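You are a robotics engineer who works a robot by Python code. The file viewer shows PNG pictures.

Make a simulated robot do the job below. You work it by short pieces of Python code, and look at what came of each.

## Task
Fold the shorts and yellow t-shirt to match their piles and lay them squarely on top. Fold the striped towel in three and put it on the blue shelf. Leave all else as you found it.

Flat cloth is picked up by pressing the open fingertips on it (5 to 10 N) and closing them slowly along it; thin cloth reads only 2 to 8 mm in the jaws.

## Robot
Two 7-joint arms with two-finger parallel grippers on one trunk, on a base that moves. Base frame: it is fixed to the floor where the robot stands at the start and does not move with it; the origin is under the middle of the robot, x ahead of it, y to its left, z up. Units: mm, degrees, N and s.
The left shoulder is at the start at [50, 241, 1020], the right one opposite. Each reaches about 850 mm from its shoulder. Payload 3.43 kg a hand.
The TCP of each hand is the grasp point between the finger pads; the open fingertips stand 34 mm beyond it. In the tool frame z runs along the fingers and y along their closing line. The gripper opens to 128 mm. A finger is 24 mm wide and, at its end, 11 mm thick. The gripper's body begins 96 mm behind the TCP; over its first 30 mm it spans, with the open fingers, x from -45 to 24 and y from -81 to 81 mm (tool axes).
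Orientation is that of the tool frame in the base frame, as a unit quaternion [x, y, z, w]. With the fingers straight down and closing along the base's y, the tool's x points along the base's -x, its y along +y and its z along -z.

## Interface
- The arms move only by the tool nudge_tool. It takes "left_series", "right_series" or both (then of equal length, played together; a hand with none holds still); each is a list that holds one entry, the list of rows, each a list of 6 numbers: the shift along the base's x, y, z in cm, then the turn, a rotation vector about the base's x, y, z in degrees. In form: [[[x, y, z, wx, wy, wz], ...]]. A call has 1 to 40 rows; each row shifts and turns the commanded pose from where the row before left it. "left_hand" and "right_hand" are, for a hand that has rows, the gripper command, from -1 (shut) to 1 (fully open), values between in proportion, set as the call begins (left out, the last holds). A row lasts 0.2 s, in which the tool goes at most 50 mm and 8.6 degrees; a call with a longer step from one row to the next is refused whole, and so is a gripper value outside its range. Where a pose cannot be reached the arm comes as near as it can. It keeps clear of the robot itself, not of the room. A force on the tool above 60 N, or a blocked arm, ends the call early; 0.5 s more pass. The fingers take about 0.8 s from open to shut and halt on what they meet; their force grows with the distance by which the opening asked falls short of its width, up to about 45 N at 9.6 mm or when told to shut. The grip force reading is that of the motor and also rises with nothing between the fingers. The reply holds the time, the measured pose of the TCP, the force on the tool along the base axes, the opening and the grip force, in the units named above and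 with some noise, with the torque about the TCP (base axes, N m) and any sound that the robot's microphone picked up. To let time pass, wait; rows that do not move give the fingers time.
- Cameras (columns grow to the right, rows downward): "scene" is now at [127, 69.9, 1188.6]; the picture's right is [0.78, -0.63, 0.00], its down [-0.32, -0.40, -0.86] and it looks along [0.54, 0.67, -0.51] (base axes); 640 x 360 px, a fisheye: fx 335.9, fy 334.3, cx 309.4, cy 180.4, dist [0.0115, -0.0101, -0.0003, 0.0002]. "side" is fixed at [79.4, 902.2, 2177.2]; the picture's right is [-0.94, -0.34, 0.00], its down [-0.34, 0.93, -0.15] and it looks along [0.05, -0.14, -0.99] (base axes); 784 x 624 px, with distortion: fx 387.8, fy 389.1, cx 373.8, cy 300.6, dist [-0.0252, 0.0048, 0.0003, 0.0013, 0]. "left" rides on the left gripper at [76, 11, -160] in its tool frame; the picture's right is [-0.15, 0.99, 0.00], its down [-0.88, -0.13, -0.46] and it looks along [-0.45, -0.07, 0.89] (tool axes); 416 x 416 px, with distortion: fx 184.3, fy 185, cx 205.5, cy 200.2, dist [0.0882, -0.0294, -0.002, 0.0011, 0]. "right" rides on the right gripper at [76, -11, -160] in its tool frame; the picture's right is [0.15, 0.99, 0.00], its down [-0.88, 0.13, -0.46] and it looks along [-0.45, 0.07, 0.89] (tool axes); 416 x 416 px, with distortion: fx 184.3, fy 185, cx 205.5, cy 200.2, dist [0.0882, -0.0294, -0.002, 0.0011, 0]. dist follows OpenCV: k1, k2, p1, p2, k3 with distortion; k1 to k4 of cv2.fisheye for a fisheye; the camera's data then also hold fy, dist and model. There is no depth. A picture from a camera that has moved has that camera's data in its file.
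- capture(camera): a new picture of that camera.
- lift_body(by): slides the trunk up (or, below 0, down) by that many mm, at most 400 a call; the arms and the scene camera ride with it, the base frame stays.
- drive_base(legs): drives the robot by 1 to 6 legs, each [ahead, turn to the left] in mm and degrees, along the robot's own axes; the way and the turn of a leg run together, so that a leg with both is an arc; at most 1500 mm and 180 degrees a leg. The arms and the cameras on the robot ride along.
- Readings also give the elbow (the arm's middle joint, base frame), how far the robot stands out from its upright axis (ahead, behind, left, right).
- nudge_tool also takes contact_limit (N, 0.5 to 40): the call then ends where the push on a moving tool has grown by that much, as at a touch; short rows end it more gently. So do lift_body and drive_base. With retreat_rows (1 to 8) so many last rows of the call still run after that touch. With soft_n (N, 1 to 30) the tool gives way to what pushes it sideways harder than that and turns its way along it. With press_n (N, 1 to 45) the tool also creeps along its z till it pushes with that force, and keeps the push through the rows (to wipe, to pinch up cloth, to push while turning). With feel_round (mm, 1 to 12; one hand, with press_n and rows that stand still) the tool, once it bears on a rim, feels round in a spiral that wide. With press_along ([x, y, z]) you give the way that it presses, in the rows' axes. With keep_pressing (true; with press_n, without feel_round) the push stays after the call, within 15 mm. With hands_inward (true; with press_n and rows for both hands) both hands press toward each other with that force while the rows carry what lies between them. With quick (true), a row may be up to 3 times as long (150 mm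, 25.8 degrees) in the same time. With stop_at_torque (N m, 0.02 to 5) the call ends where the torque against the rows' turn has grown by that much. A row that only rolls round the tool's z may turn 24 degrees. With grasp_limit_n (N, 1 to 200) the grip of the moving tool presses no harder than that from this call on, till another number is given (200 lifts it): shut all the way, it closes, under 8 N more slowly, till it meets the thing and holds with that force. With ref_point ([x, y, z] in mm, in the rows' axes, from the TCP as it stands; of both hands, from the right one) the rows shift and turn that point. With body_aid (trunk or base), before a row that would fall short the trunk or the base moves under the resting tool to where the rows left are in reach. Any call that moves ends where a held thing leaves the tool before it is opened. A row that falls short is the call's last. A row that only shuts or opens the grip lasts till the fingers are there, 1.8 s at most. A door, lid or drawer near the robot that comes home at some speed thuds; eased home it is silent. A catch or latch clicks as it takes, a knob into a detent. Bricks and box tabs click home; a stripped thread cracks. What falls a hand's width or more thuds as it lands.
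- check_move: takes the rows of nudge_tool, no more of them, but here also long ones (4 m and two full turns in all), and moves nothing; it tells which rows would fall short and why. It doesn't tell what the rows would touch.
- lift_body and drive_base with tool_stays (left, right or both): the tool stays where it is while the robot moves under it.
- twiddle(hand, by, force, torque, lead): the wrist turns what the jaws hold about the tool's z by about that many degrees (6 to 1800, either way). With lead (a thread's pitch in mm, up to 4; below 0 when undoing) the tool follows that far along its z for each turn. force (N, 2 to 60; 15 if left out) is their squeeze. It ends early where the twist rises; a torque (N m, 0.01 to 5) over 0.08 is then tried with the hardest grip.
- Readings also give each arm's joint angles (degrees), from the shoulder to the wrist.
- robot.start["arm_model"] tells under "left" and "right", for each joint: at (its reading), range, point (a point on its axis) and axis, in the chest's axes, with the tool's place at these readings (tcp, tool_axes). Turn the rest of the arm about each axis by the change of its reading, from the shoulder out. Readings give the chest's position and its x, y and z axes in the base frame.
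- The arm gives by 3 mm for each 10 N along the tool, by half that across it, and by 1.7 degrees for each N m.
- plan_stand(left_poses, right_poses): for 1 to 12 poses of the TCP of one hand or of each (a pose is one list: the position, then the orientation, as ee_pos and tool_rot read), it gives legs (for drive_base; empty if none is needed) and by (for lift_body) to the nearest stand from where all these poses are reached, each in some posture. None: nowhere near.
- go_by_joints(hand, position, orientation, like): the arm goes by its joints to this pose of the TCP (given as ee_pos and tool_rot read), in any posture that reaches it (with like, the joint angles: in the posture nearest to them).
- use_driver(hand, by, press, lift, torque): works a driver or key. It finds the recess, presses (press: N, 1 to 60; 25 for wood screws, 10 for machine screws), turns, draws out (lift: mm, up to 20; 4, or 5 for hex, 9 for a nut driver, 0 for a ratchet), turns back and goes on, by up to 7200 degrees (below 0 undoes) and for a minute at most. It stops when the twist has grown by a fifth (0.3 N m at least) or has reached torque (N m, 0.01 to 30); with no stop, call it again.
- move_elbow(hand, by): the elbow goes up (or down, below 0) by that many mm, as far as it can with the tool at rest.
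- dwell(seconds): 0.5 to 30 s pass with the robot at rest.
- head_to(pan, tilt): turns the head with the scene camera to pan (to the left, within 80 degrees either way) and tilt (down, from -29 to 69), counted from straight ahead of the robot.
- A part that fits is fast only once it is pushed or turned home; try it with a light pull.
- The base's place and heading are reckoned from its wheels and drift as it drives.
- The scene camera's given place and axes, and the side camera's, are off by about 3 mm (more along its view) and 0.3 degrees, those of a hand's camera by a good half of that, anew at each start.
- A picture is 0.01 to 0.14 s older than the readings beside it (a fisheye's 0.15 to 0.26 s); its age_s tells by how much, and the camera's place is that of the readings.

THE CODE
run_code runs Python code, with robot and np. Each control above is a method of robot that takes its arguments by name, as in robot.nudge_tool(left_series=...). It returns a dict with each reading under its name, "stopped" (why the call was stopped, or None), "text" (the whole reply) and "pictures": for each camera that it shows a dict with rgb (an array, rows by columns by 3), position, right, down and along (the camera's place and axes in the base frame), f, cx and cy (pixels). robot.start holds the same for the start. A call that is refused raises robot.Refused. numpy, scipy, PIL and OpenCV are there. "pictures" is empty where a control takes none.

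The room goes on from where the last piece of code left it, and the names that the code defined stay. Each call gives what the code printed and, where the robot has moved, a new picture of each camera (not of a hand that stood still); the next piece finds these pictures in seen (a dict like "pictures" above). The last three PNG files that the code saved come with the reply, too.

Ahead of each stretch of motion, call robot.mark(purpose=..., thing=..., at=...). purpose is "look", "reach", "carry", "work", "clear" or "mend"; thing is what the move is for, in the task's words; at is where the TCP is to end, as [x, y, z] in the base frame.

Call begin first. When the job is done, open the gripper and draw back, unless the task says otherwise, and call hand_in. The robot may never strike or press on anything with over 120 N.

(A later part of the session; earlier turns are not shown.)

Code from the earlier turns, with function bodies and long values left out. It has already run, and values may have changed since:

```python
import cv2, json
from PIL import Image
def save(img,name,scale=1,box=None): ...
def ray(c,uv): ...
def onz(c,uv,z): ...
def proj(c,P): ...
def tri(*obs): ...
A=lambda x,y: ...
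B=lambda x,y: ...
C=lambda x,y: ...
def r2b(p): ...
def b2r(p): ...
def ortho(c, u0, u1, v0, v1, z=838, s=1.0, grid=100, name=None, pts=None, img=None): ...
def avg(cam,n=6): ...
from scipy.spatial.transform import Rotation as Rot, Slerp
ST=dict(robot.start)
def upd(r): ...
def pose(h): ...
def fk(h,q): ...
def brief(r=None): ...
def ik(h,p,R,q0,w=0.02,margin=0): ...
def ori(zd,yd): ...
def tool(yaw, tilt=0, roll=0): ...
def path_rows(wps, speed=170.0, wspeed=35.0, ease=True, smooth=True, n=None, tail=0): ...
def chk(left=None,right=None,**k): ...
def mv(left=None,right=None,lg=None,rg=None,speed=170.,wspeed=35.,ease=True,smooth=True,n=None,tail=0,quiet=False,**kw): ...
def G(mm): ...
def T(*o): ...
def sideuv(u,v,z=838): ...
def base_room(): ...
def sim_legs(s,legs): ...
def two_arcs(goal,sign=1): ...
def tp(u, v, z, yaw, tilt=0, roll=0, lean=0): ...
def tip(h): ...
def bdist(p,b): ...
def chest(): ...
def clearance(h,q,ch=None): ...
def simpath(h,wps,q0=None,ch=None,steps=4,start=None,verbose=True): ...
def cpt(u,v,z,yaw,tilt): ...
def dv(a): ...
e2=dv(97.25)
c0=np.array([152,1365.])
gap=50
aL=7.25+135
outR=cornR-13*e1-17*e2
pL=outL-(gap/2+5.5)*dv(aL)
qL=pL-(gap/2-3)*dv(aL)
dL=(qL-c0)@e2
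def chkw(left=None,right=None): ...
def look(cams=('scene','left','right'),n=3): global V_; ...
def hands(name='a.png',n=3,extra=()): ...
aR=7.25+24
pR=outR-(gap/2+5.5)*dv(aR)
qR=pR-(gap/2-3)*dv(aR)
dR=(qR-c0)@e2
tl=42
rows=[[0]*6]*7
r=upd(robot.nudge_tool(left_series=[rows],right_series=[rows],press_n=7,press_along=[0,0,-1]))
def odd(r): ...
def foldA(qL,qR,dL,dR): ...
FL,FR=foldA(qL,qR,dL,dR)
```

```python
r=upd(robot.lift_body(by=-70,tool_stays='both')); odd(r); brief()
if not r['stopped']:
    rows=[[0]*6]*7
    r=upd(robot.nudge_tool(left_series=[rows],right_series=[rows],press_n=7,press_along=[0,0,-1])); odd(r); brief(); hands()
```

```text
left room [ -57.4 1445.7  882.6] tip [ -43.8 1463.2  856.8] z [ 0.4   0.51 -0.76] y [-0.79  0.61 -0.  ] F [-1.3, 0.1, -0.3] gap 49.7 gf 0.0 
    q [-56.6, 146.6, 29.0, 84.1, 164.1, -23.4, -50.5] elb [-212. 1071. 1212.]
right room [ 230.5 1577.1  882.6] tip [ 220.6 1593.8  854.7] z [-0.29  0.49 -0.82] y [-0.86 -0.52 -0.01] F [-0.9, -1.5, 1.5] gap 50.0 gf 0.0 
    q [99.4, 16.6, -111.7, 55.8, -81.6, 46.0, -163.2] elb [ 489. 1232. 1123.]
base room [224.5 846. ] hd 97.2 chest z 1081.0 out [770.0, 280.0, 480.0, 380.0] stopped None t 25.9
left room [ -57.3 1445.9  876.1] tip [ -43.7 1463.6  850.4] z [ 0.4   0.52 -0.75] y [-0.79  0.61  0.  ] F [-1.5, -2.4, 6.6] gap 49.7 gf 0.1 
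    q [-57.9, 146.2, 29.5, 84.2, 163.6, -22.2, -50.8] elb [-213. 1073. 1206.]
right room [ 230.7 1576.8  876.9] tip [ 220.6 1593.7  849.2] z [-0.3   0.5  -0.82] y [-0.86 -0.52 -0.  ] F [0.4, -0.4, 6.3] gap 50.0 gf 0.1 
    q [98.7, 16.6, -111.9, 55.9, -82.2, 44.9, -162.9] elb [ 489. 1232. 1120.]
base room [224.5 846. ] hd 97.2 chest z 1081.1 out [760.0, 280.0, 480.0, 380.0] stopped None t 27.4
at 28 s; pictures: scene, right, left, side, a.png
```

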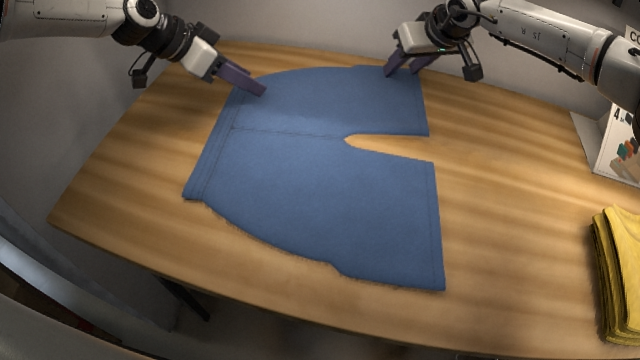

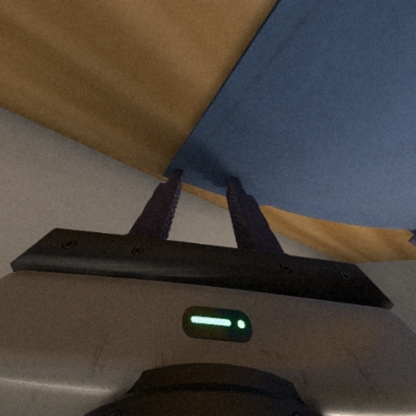

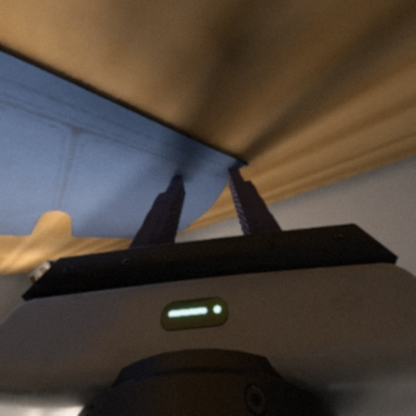

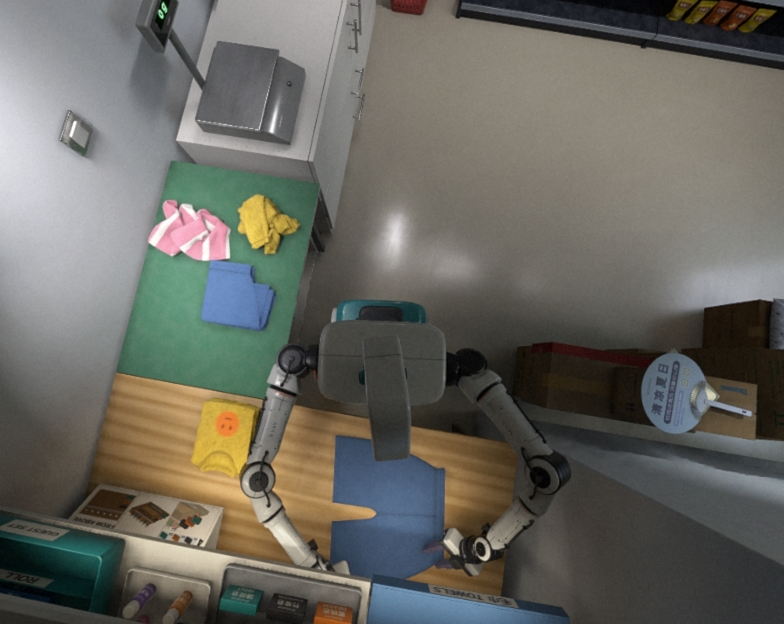

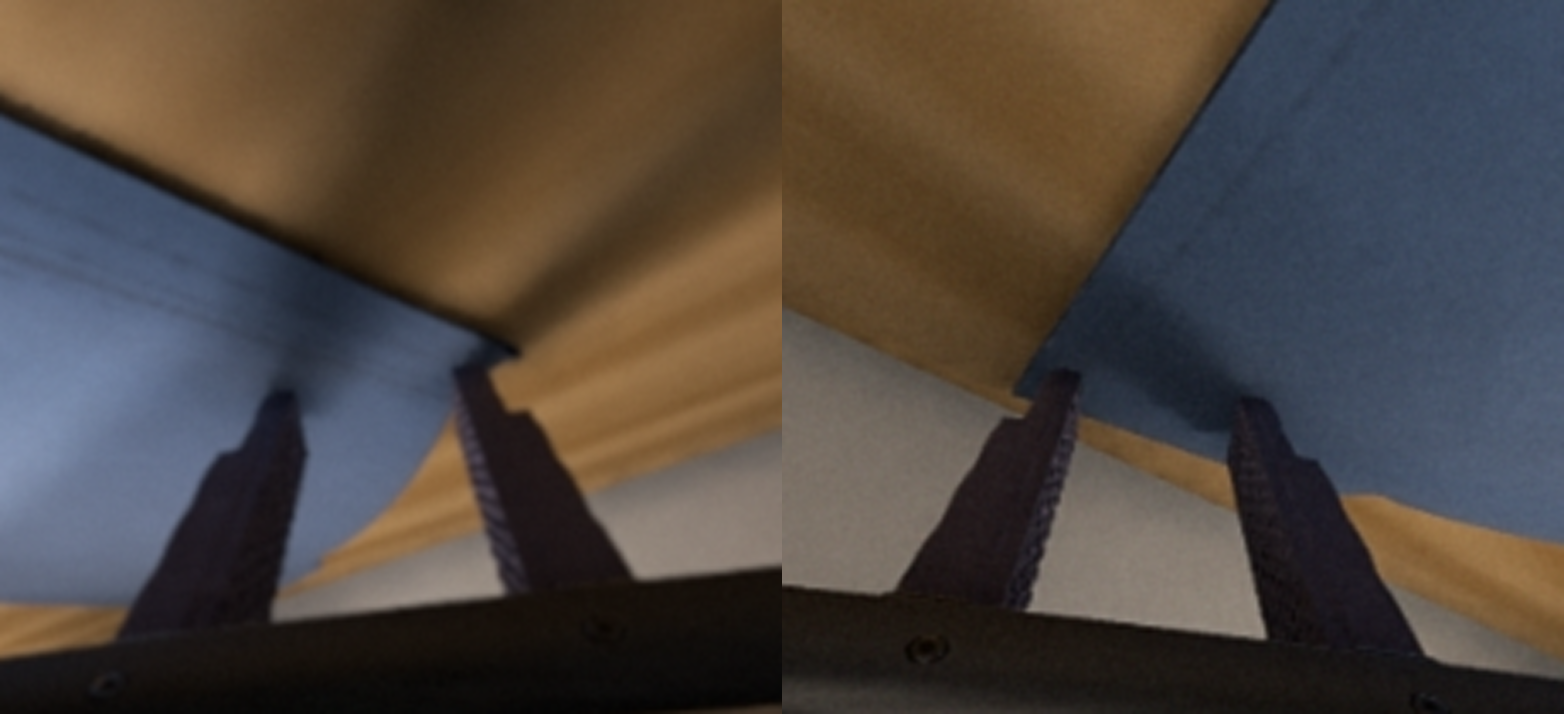

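```python
def close_step(dirs,g_from,g_to,frac=0.5,press=7,shut=False,n=3,**kw):
    # dirs: hand -> room angle toward which the hand shifts (toward the finger that stays put), or None
    a={}
    for h,ang in dirs.items():
        d=np.zeros(3) if ang is None else r2b([*dv(ang),0])*(g_from-g_to)*frac/10
        a[h+'_series']=[[[*d,0,0,0]]+[[0]*6]*(n-1)] if (g_from-g_to)<=20 else [[[*(d/2),0,0,0]]*2+[[0]*6]*(n-2)]
        a[h+'_hand']=-1. if shut else G(g_to)
    if press: a.update(press_n=press,press_along=[0,0,-1])
    r=upd(robot.nudge_tool(**a,**kw)); odd(r); return r
D={'left':aL+180,'right':aR+180}
close_step(D,50,34,n=2); close_step(D,34,18,n=2); brief(); hands()
```

```text
left room [ -45.7 1437.5  876. ] tip [ -32.1 1455.4  850.5] z [ 0.4   0.53 -0.75] y [-0.79  0.61  0.  ] F [-3.8, 0.9, 6.7] gap 18.4 gf 0.6 
    q [-56.3, 146.7, 28.5, 87.9, 163.1, -19.0, -49.0] elb [-212. 1070. 1213.]
right room [ 216.4 1569.6  876.9] tip [ 206.4 1586.4  849.1] z [-0.29  0.5  -0.82] y [-0.86 -0.52 -0.  ] F [1.3, -0.8, 6.9] gap 18.4 gf 0.6 
    q [99.2, 15.4, -112.4, 57.0, -83.2, 45.0, -159.8] elb [ 483. 1233. 1122.]
base room [224.5 846. ] hd 97.2 chest z 1081.0 out [750.0, 280.0, 480.0, 380.0] stopped None t 29.6
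at 30 s; pictures: scene, right, left, side, a.png
```

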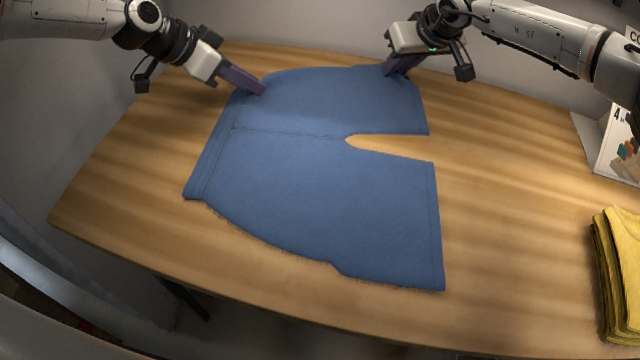

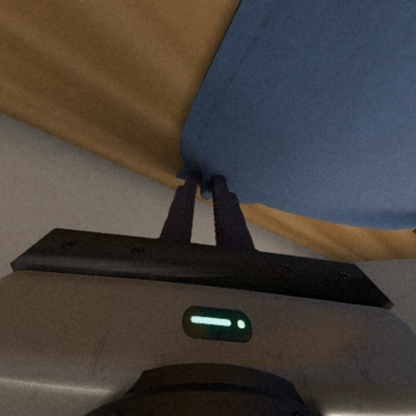

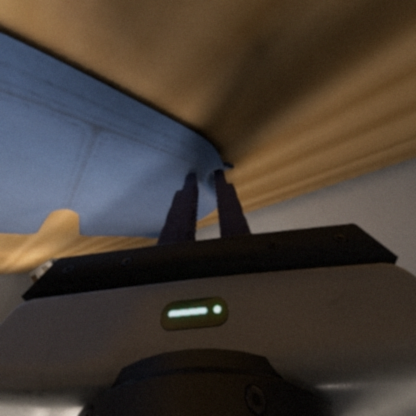

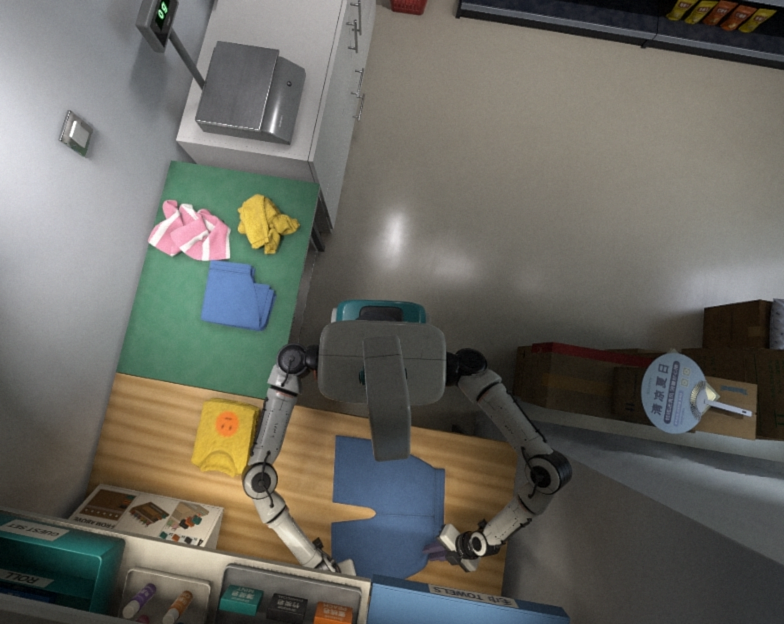

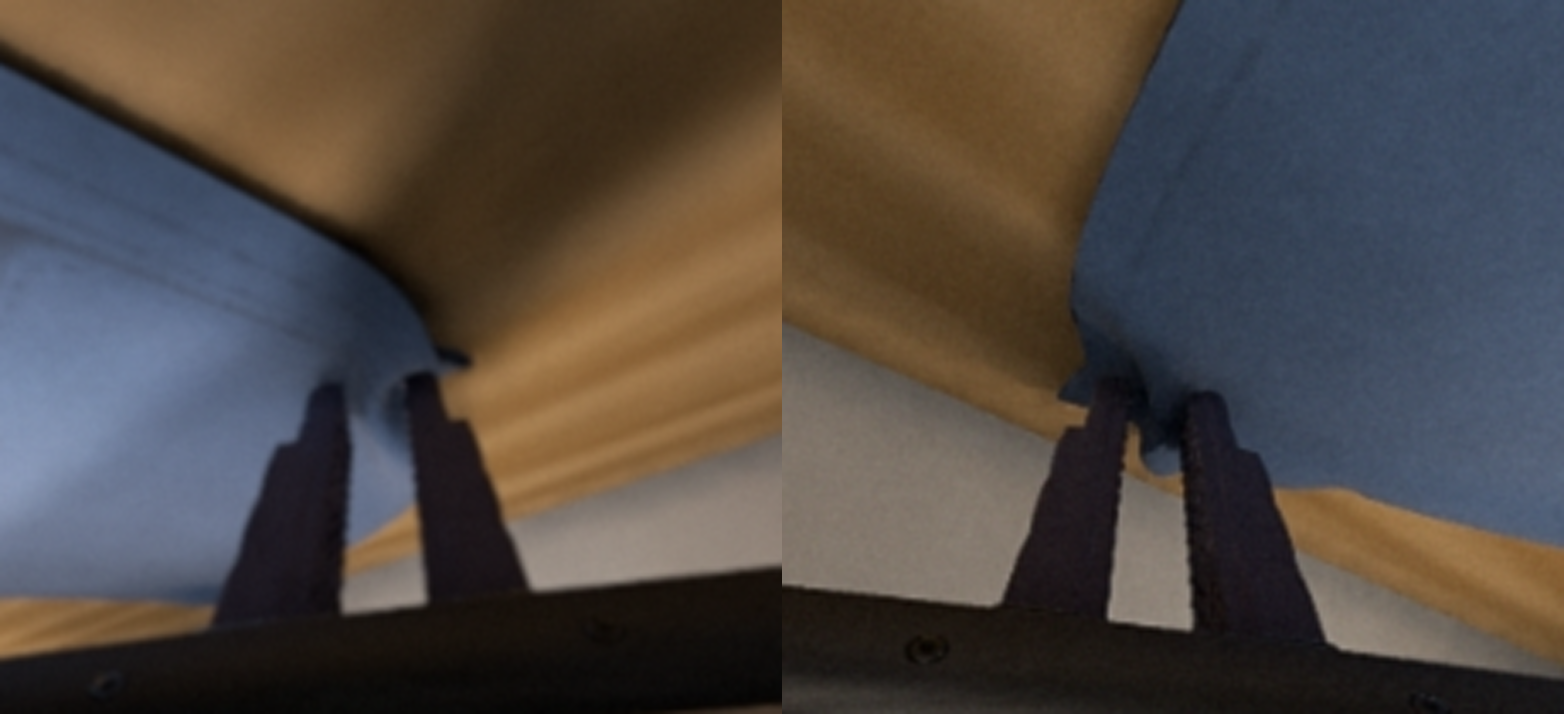

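```python
close_step(D,18,5,shut=True,n=4); brief()
def contact_pt(h):
    p,R=pose(h); M=R.as_matrix(); return b2r(p+34*M[:,2]+12*M[:,0])
qL=contact_pt('left')[:2]; qR=contact_pt('right')[:2]; dL=(qL-c0)@e2; dR=(qR-c0)@e2; print(qL,qR,dL,dR)
FL,FR=foldA(qL,qR,dL,dR)
simpath('left',FL); simpath('right',FR)
t=chkw(FL,FR)
if 'every row' in t and min(ST['left_finger_gap'],ST['right_finger_gap'])>1:
    robot.mark(purpose='work',thing='shorts',at=FR[-1][0].round().tolist())
    odd(mv(FL[:3],FR[:3],speed=110)); hands()
```

```text
left room [ -39.9 1433.4  876.1] tip [ -26.5 1451.2  850.4] z [ 0.4   0.52 -0.75] y [-0.79  0.61  0.01] F [-2.6, 1.8, 6.9] gap 4.0 gf 45.0 
    q [-55.3, 147.4, 27.7, 89.5, 162.9, -18.0, -47.9] elb [-209. 1071. 1218.]
right room [ 211.3 1565.8  877. ] tip [ 201.4 1582.7  849.2] z [-0.29  0.5  -0.82] y [-0.86 -0.51 -0.  ] F [-0.3, -0.4, 8.0] gap 3.2 gf 45.0 
    q [99.6, 15.1, -112.8, 58.0, -84.0, 44.9, -157.9] elb [ 481. 1233. 1124.]
base room [224.5 846. ] hd 97.2 chest z 1081.0 out [750.0, 280.0, 470.0, 380.0] stopped None t 30.9
[ -32.0081949  1444.05671438] [ 206.43000712 1574.32990654] 101.64629647448365 200.78729261685785
left q [-52 147  27  92 159 -19 -46] err 0.0 elb [-209. 1059. 1232.] (76, 'lwall', 'elbow')
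left q [-43 145  22 103 154 -13 -49] err 0.0 elb [-215. 1029. 1258.] (73, 'lwall', 'elbow')
left q [-33 147  16 114 144  -8 -46] err 0.0 elb [-204.  998. 1293.] (78, 'lwall', 'elbow')
left q [-24 147  16 121 130 -15 -42] err 0.0 elb [-199.  963. 1315.] (89, 'shelf', 'body')
left q [-20 147  16 127 123 -20 -49] err 0.0 elb [-198.  951. 1321.] (95, 'shelf', 'body')
left q [-22 147  18 130 115 -23 -52] err 0.0 elb [-198.  957. 1318.] (119, 'lwall', 'elbow')
left q [-26 147  19 131 106 -23 -48] err 0.0 elb [-200.  973. 1310.] (104, 'bench', 'body')
right q [ 105   21 -115   71  -90   41 -148] err 0.0 elb [ 513. 1223. 1149.] (43, 'shelf', 'fore')
right q [ 113   32 -117   98 -113   41 -121] err 0.0 elb [ 573. 1197. 1177.] (42, 'shelf', 'wrist')
right q [ 122   38 -115  114 -112   48 -119] err 0.0 elb [ 603. 1168. 1209.] (39, 'shelf', 'wrist')
right q [ 131   39 -111  122  -95   58 -128] err 0.0 elb [ 613. 1140. 1242.] (42, 'shelf', 'body')
right q [ 135   38 -109  131  -85   64 -136] err 0.0 elb [ 608. 1132. 1256.] (55, 'shelf', 'body')
right q [ 133   34 -109  139  -85   64 -137] err 0.0 elb [ 590. 1144. 1257.] (114, 'shelf', 'body')
right q [ 127   30 -114  142  -93   61 -133] err 0.0 elb [ 568. 1166. 1243.] (121, 'bench', 'body')
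every row is in reach
left off by 6.1 mm 0.8 deg
right off by 4.0 mm 0.5 deg
left room [ -29.8 1352.   928.5] tip [ -18.6 1371.3  902.9] z [ 0.33  0.57 -0.75] y [-0.56  0.76  0.33] F [-0.6, 0.2, -1.5] gap 4.0 gf 45.4 
    q [-34.0, 144.2, 19.0, 114.2, 125.9, -11.0, -30.1] elb [-216.  998. 1281.]
right room [ 235.3 1408.3  982.7] tip [ 222.5 1429.4  959.3] z [-0.38  0.62 -0.69] y [-0.83 -0.56 -0.05] F [-0.1, -1.4, -0.3] gap 3.2 gf 44.9 
    q [123.7, 37.0, -117.6, 113.7, -111.0, 46.6, -117.8] elb [ 600. 1167. 1216.]
base room [224.5 846. ] hd 97.2 chest z 1080.1 out [590.0, 280.0, 490.0, 480.0] stopped None t 33.6
at 34 s; pictures: scene, right, left, side, a.png
```

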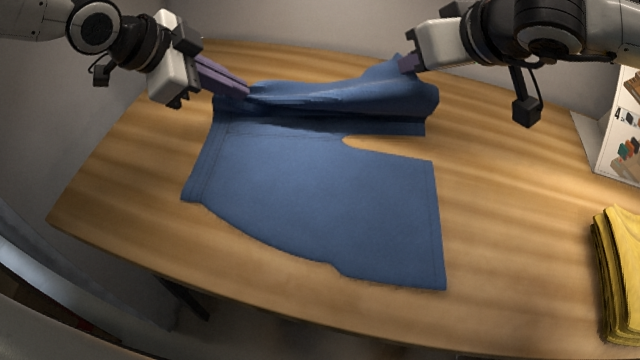

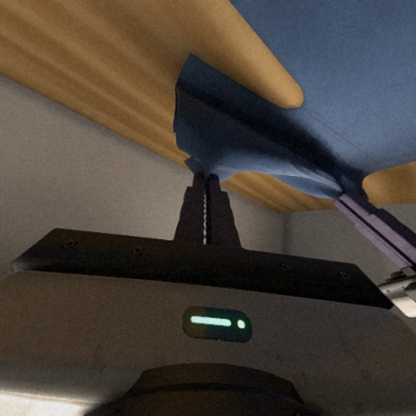

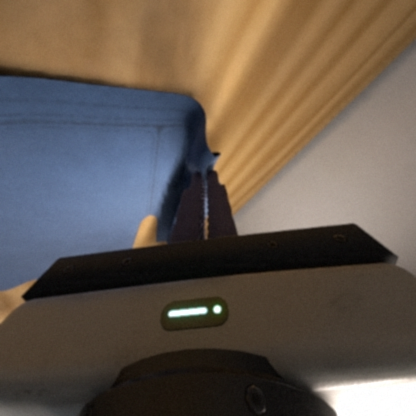

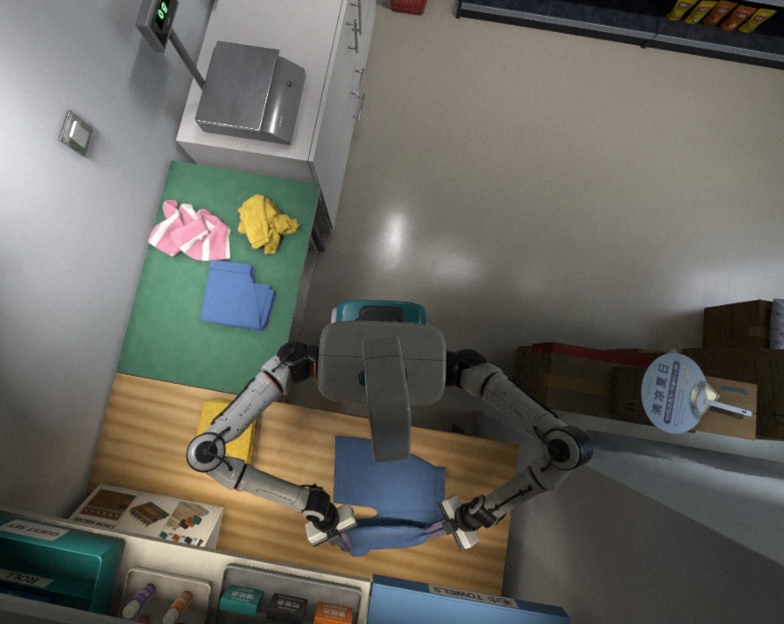

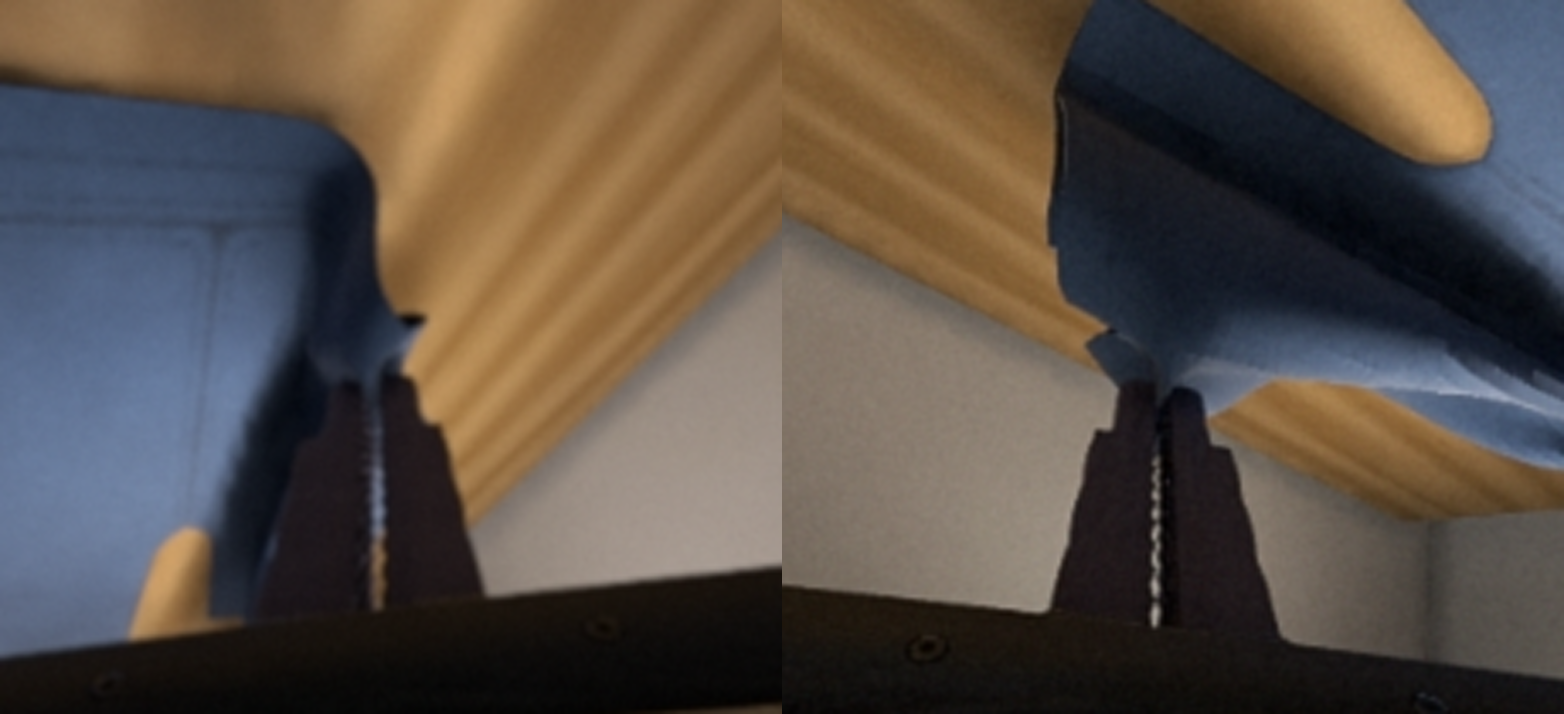

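```python
odd(mv(FL[3:],FR[3:],speed=110)); hands(extra=('scene','side'))
ortho(V_['scene'],-200,450,1060,1500,z=850,s=2.2,grid=50,name='b.png')
```

```text
right off by 3.3 mm 0.7 deg
left room [  -8.3 1234.2  895.4] tip [-1.1000e+00  1.2468e+03  8.6470e+02] z [ 0.21  0.37 -0.9 ] y [0.23 0.88 0.42] F [5.4, -0.5, 1.1] gap 4.0 gf 45.3 
    q [-33.0, 134.4, 29.7, 131.6, 96.3, -36.0, -43.3] elb [-252.  972. 1259.]
right room [ 257.3 1171.5  898.8] tip [ 250.9 1181.5  866.9] z [-0.19  0.3  -0.94] y [-0.35 -0.91 -0.22] F [-7.4, 0.7, 2.0] gap 3.2 gf 45.2 
    q [130.3, 29.3, -115.5, 141.6, -92.2, 58.4, -132.8] elb [ 564. 1160. 1254.]
base room [224.5 846. ] hd 97.2 chest z 1080.2 out [450.0, 280.0, 530.0, 440.0] stopped None t 37.6
at 38 s; pictures: scene, right, left, side, a.png, b.png
```

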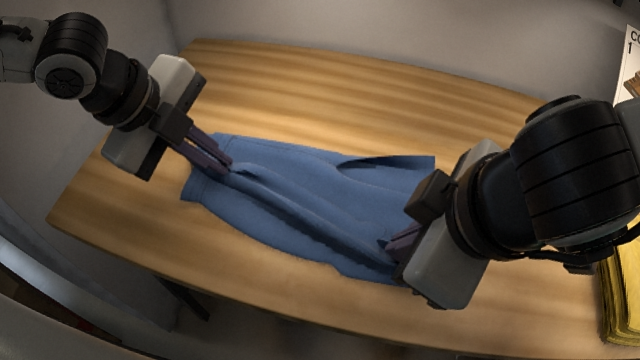

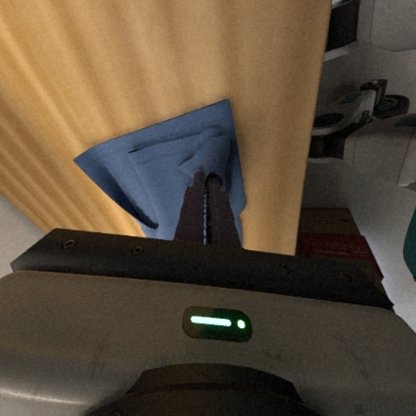

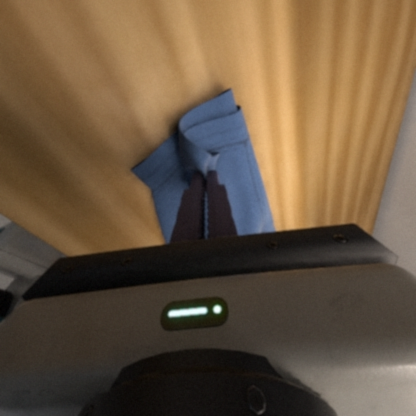

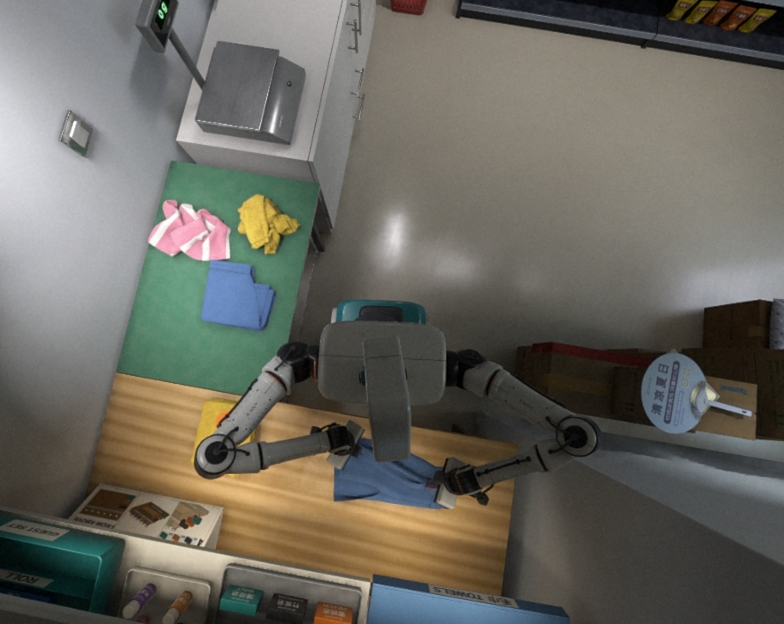

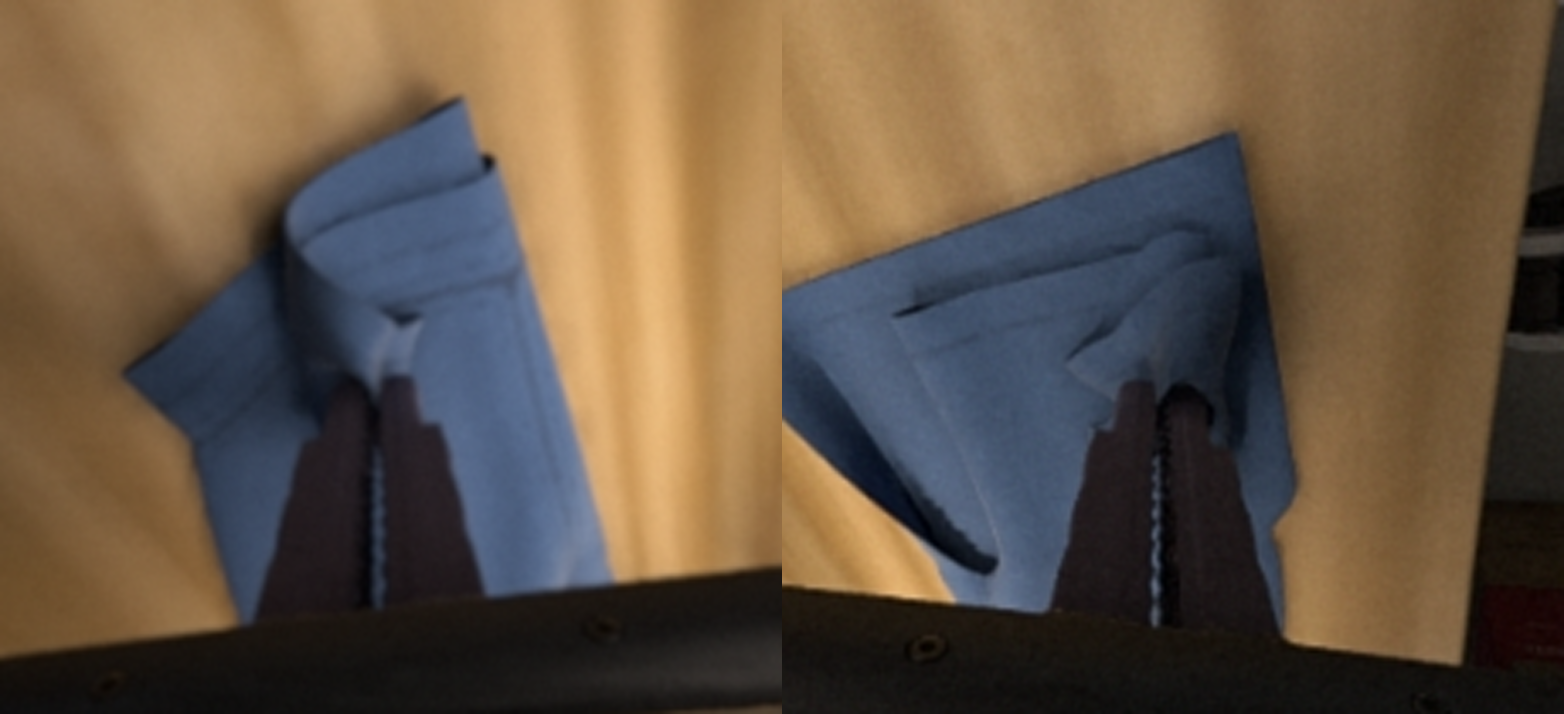

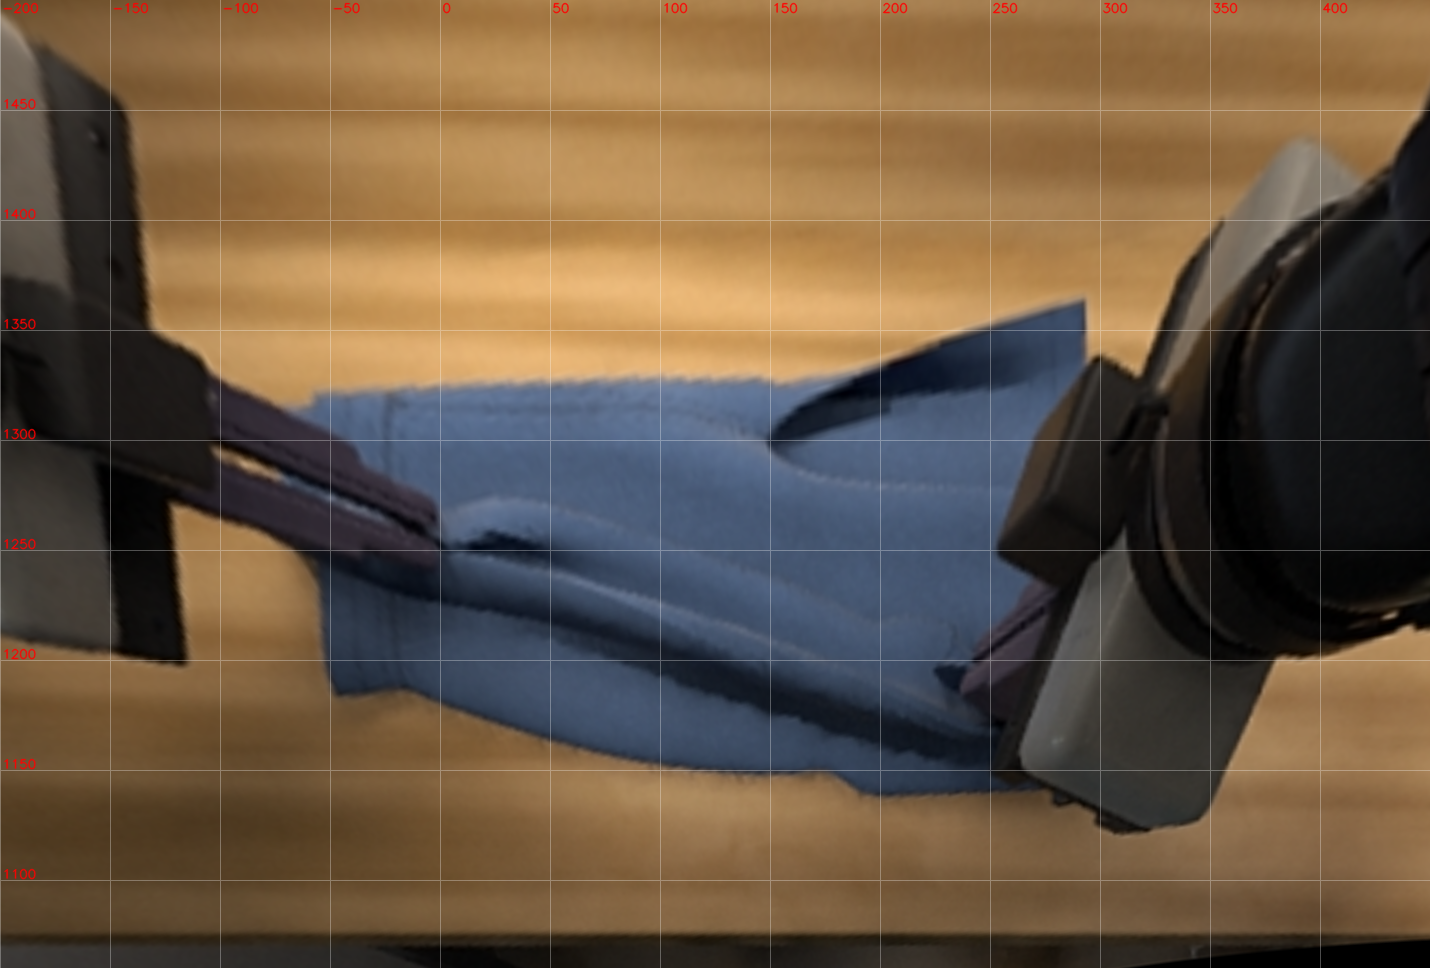

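```python
a=ortho(V_['left'],-120,200,1120,1400,z=850,s=2.4,grid=50)
b=ortho(V_['right'],80,400,1120,1400,z=850,s=2.4,grid=50)
Image.fromarray(np.hstack([a,b])).save('a.png')
save(V_['scene']['rgb'],'b.png',5,(160,110,460,310))
ortho(V_['side'],-200,450,1060,1500,z=850,s=2.2,grid=50,name='c.png')
```

```text
at 38 s; pictures: a.png, b.png, c.png
```

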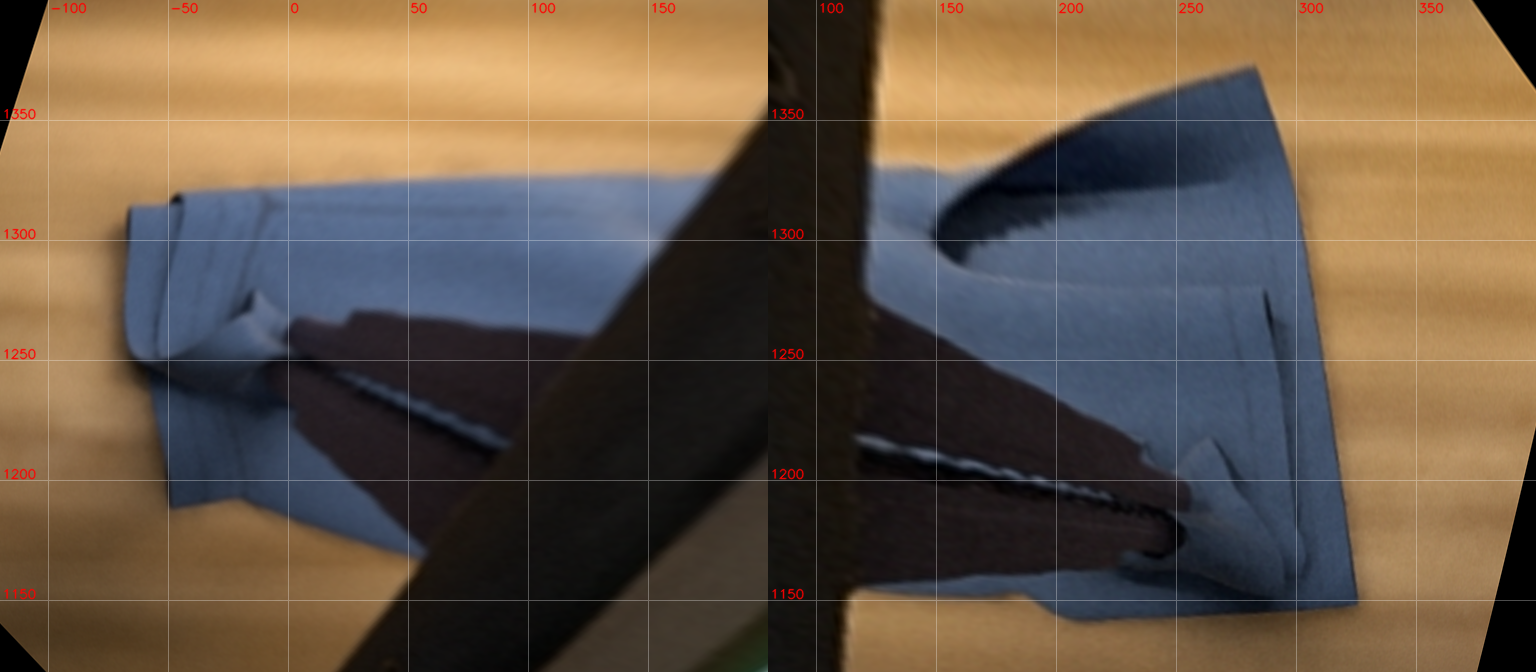

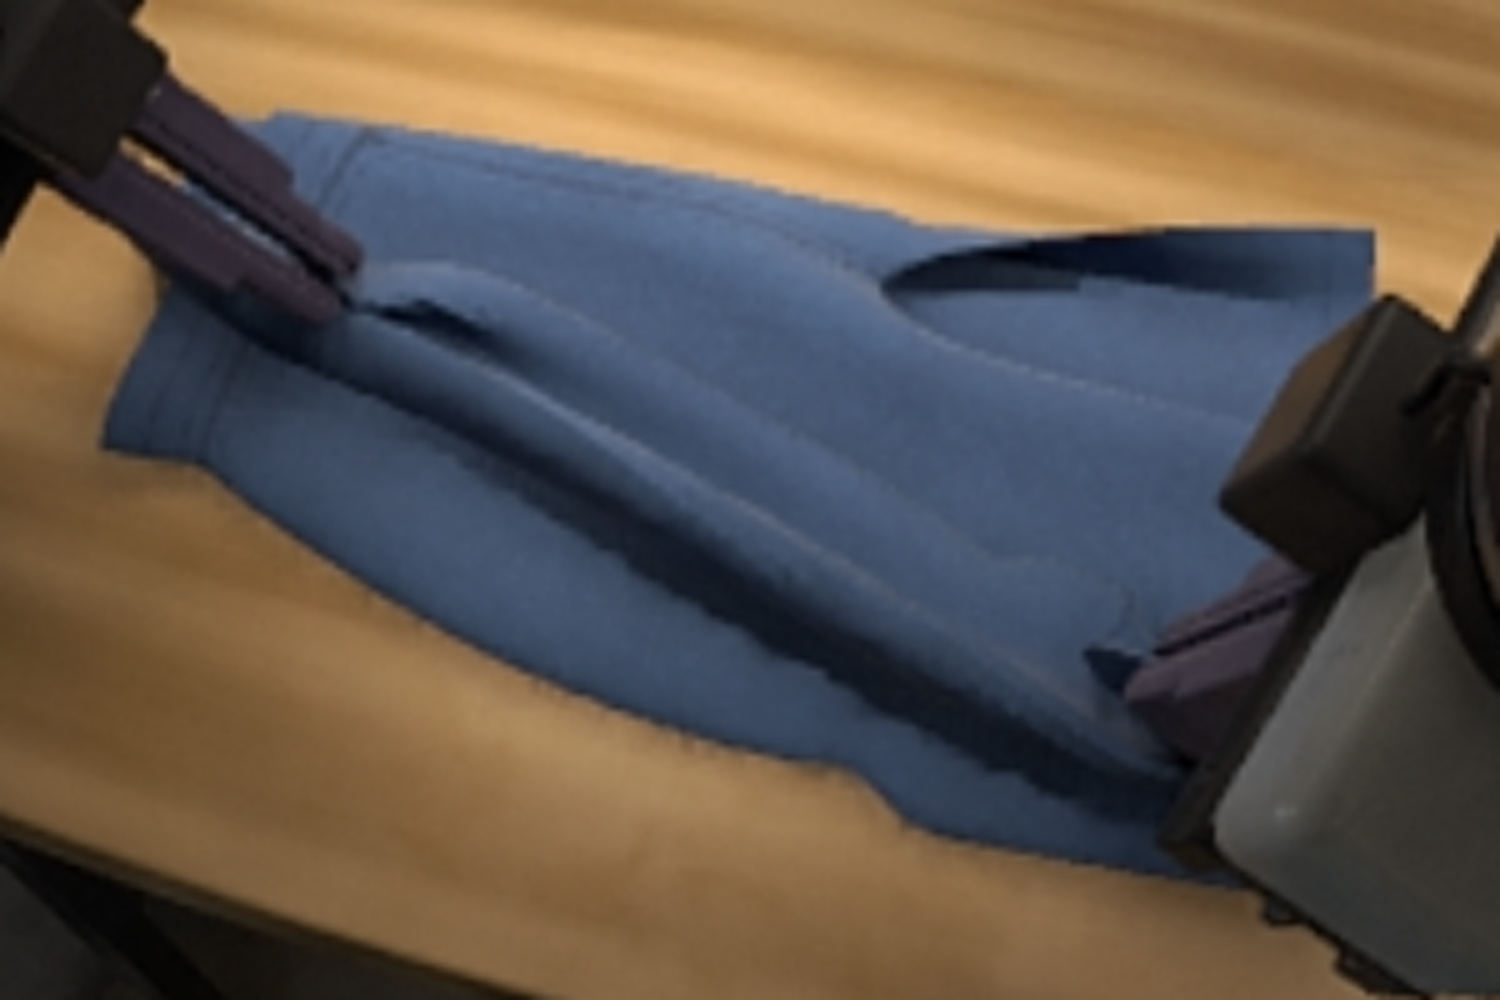

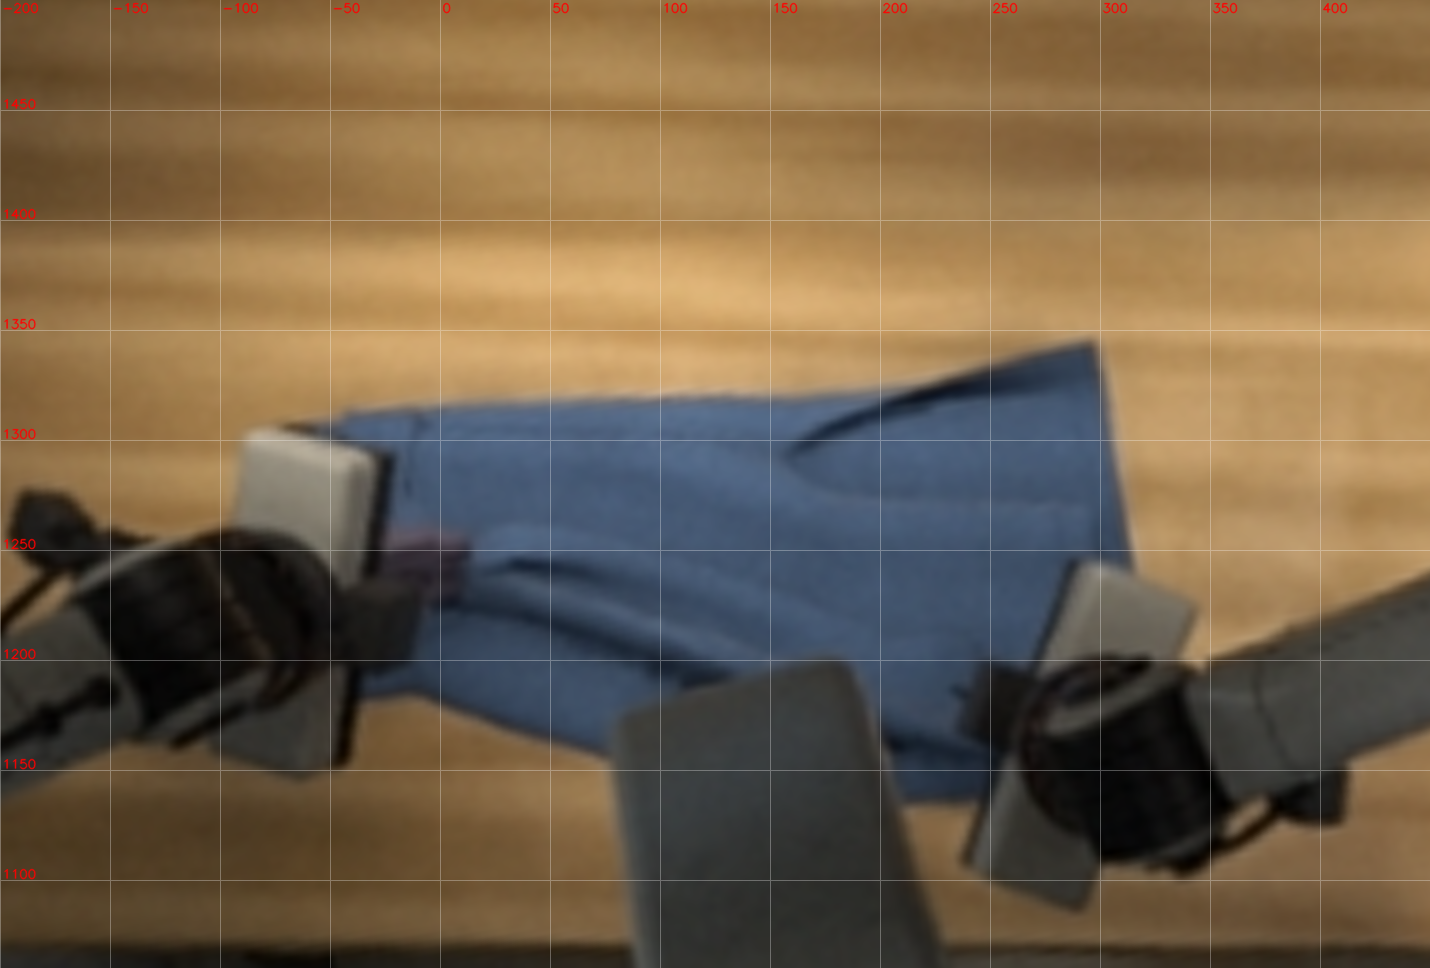

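```python
Lw=[tp(-2,1275,895,62,32,76),tp(-8,1335,915,62,38,72)]
Rw=[tp(250,1235,945,121,34,-36),tp(243,1358,988,121,46,-30)]
simpath('left',Lw); simpath('right',Rw); t=chkw(Lw,Rw)
def ok(h,wps,minc=12,**k):
    cp,cR=chest(); q=np.array(ST[h+'_joint angles'],float); prev=pose(h); worst=(1e9,); emax=0
    for w in wps:
        ns=max(2,int(np.linalg.norm(w[0]-prev[0])/35),int(np.degrees((w[1]*prev[1].inv()).magnitude())/7))
        for t in np.linspace(0,1,ns+1)[1:]:
            p=prev[0]*(1-t)+w[0]*t; R=Slerp([0,1],Rot.concatenate([prev[1],w[1]]))(t)
            q,e=ik(h,(p-cp)@cR,cR.T@R.as_matrix(),q); emax=max(emax,e); c=clearance(h,q)
            if c[0]<worst[0]: worst=c
        prev=w
    print(h,'sim: err',round(emax,1),'clear',worst,'q',q.round().astype(int))
    return emax<2 and worst[0]>=minc
def go(left=None,right=None,minc=12,force=False,**k):
    left=[left] if isinstance(left,tuple) else left; right=[right] if isinstance(right,tuple) else right
    good=all([ok(h,w,minc) for h,w in(('left',left),('right',right)) if w is not None])
    t=chkw(left,right)
    if force or (good and 'every row is in reach' in t):
        r=mv(left,right,**k); odd(r); return r
    print('NOT MOVED'); return None
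robot.mark(purpose='mend',thing='shorts',at=Rw[-1][0].round().tolist())
if go(Lw,Rw,speed=110):
    hands(extra=('scene','side')); save(V_['scene']['rgb'],'b.png',4,(140,40,500,320)); ortho(V_['side'],-200,450,1060,1500,z=850,s=2.2,grid=50,name='c.png')
```

```text
left q [-30 132  30 130  94 -34 -41] err 0.0 elb [-260.  957. 1255.] (70, 'lwall', 'elbow')
left q [-35 132  33 121  96 -29 -44] err 0.0 elb [-260.  973. 1247.] (62, 'lwall', 'elbow')
right q [ 138   39 -113  142  -94   60 -134] err 0.0 elb [ 613. 1123. 1264.] (134, 'bench', 'body')
right q [ 133   43 -117  128 -107   53 -139] err 0.0 elb [ 631. 1130. 1237.] (49, 'shelf', 'body')
every row is in reach
left sim: err 0.0 clear (62, 'lwall', 'elbow') q [-35 132  33 121  96 -29 -44]
right sim: err 0.0 clear (49, 'shelf', 'body') q [ 133   43 -117  128 -107   53 -139]
every row is in reach
right off by 3.6 mm 1.0 deg
left room [ -19.3 1317.8  942.3] tip [  -9.7 1336.3  915.4] z [ 0.28  0.54 -0.79] y [0.08 0.81 0.58] F [0.7, -0.1, 0.6] gap 4.0 gf 45.0 
    q [-35.3, 132.5, 32.9, 120.8, 97.2, -29.9, -44.5] elb [-258.  974. 1247.]
right room [ 257.7 1336.4 1008.8] tip [ 245.2 1357.   984.8] z [-0.37  0.61 -0.71] y [-0.55 -0.75 -0.36] F [-3.5, -1.1, 1.6] gap 3.2 gf 44.7 
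    q [132.6, 43.5, -116.1, 127.5, -105.4, 53.0, -141.2] elb [ 633. 1131. 1233.]
base room [224.5 846. ] hd 97.2 chest z 1079.3 out [530.0, 280.0, 540.0, 510.0] stopped None t 40.4
at 41 s; pictures: scene, right, left, side, a.png, b.png, c.png
```

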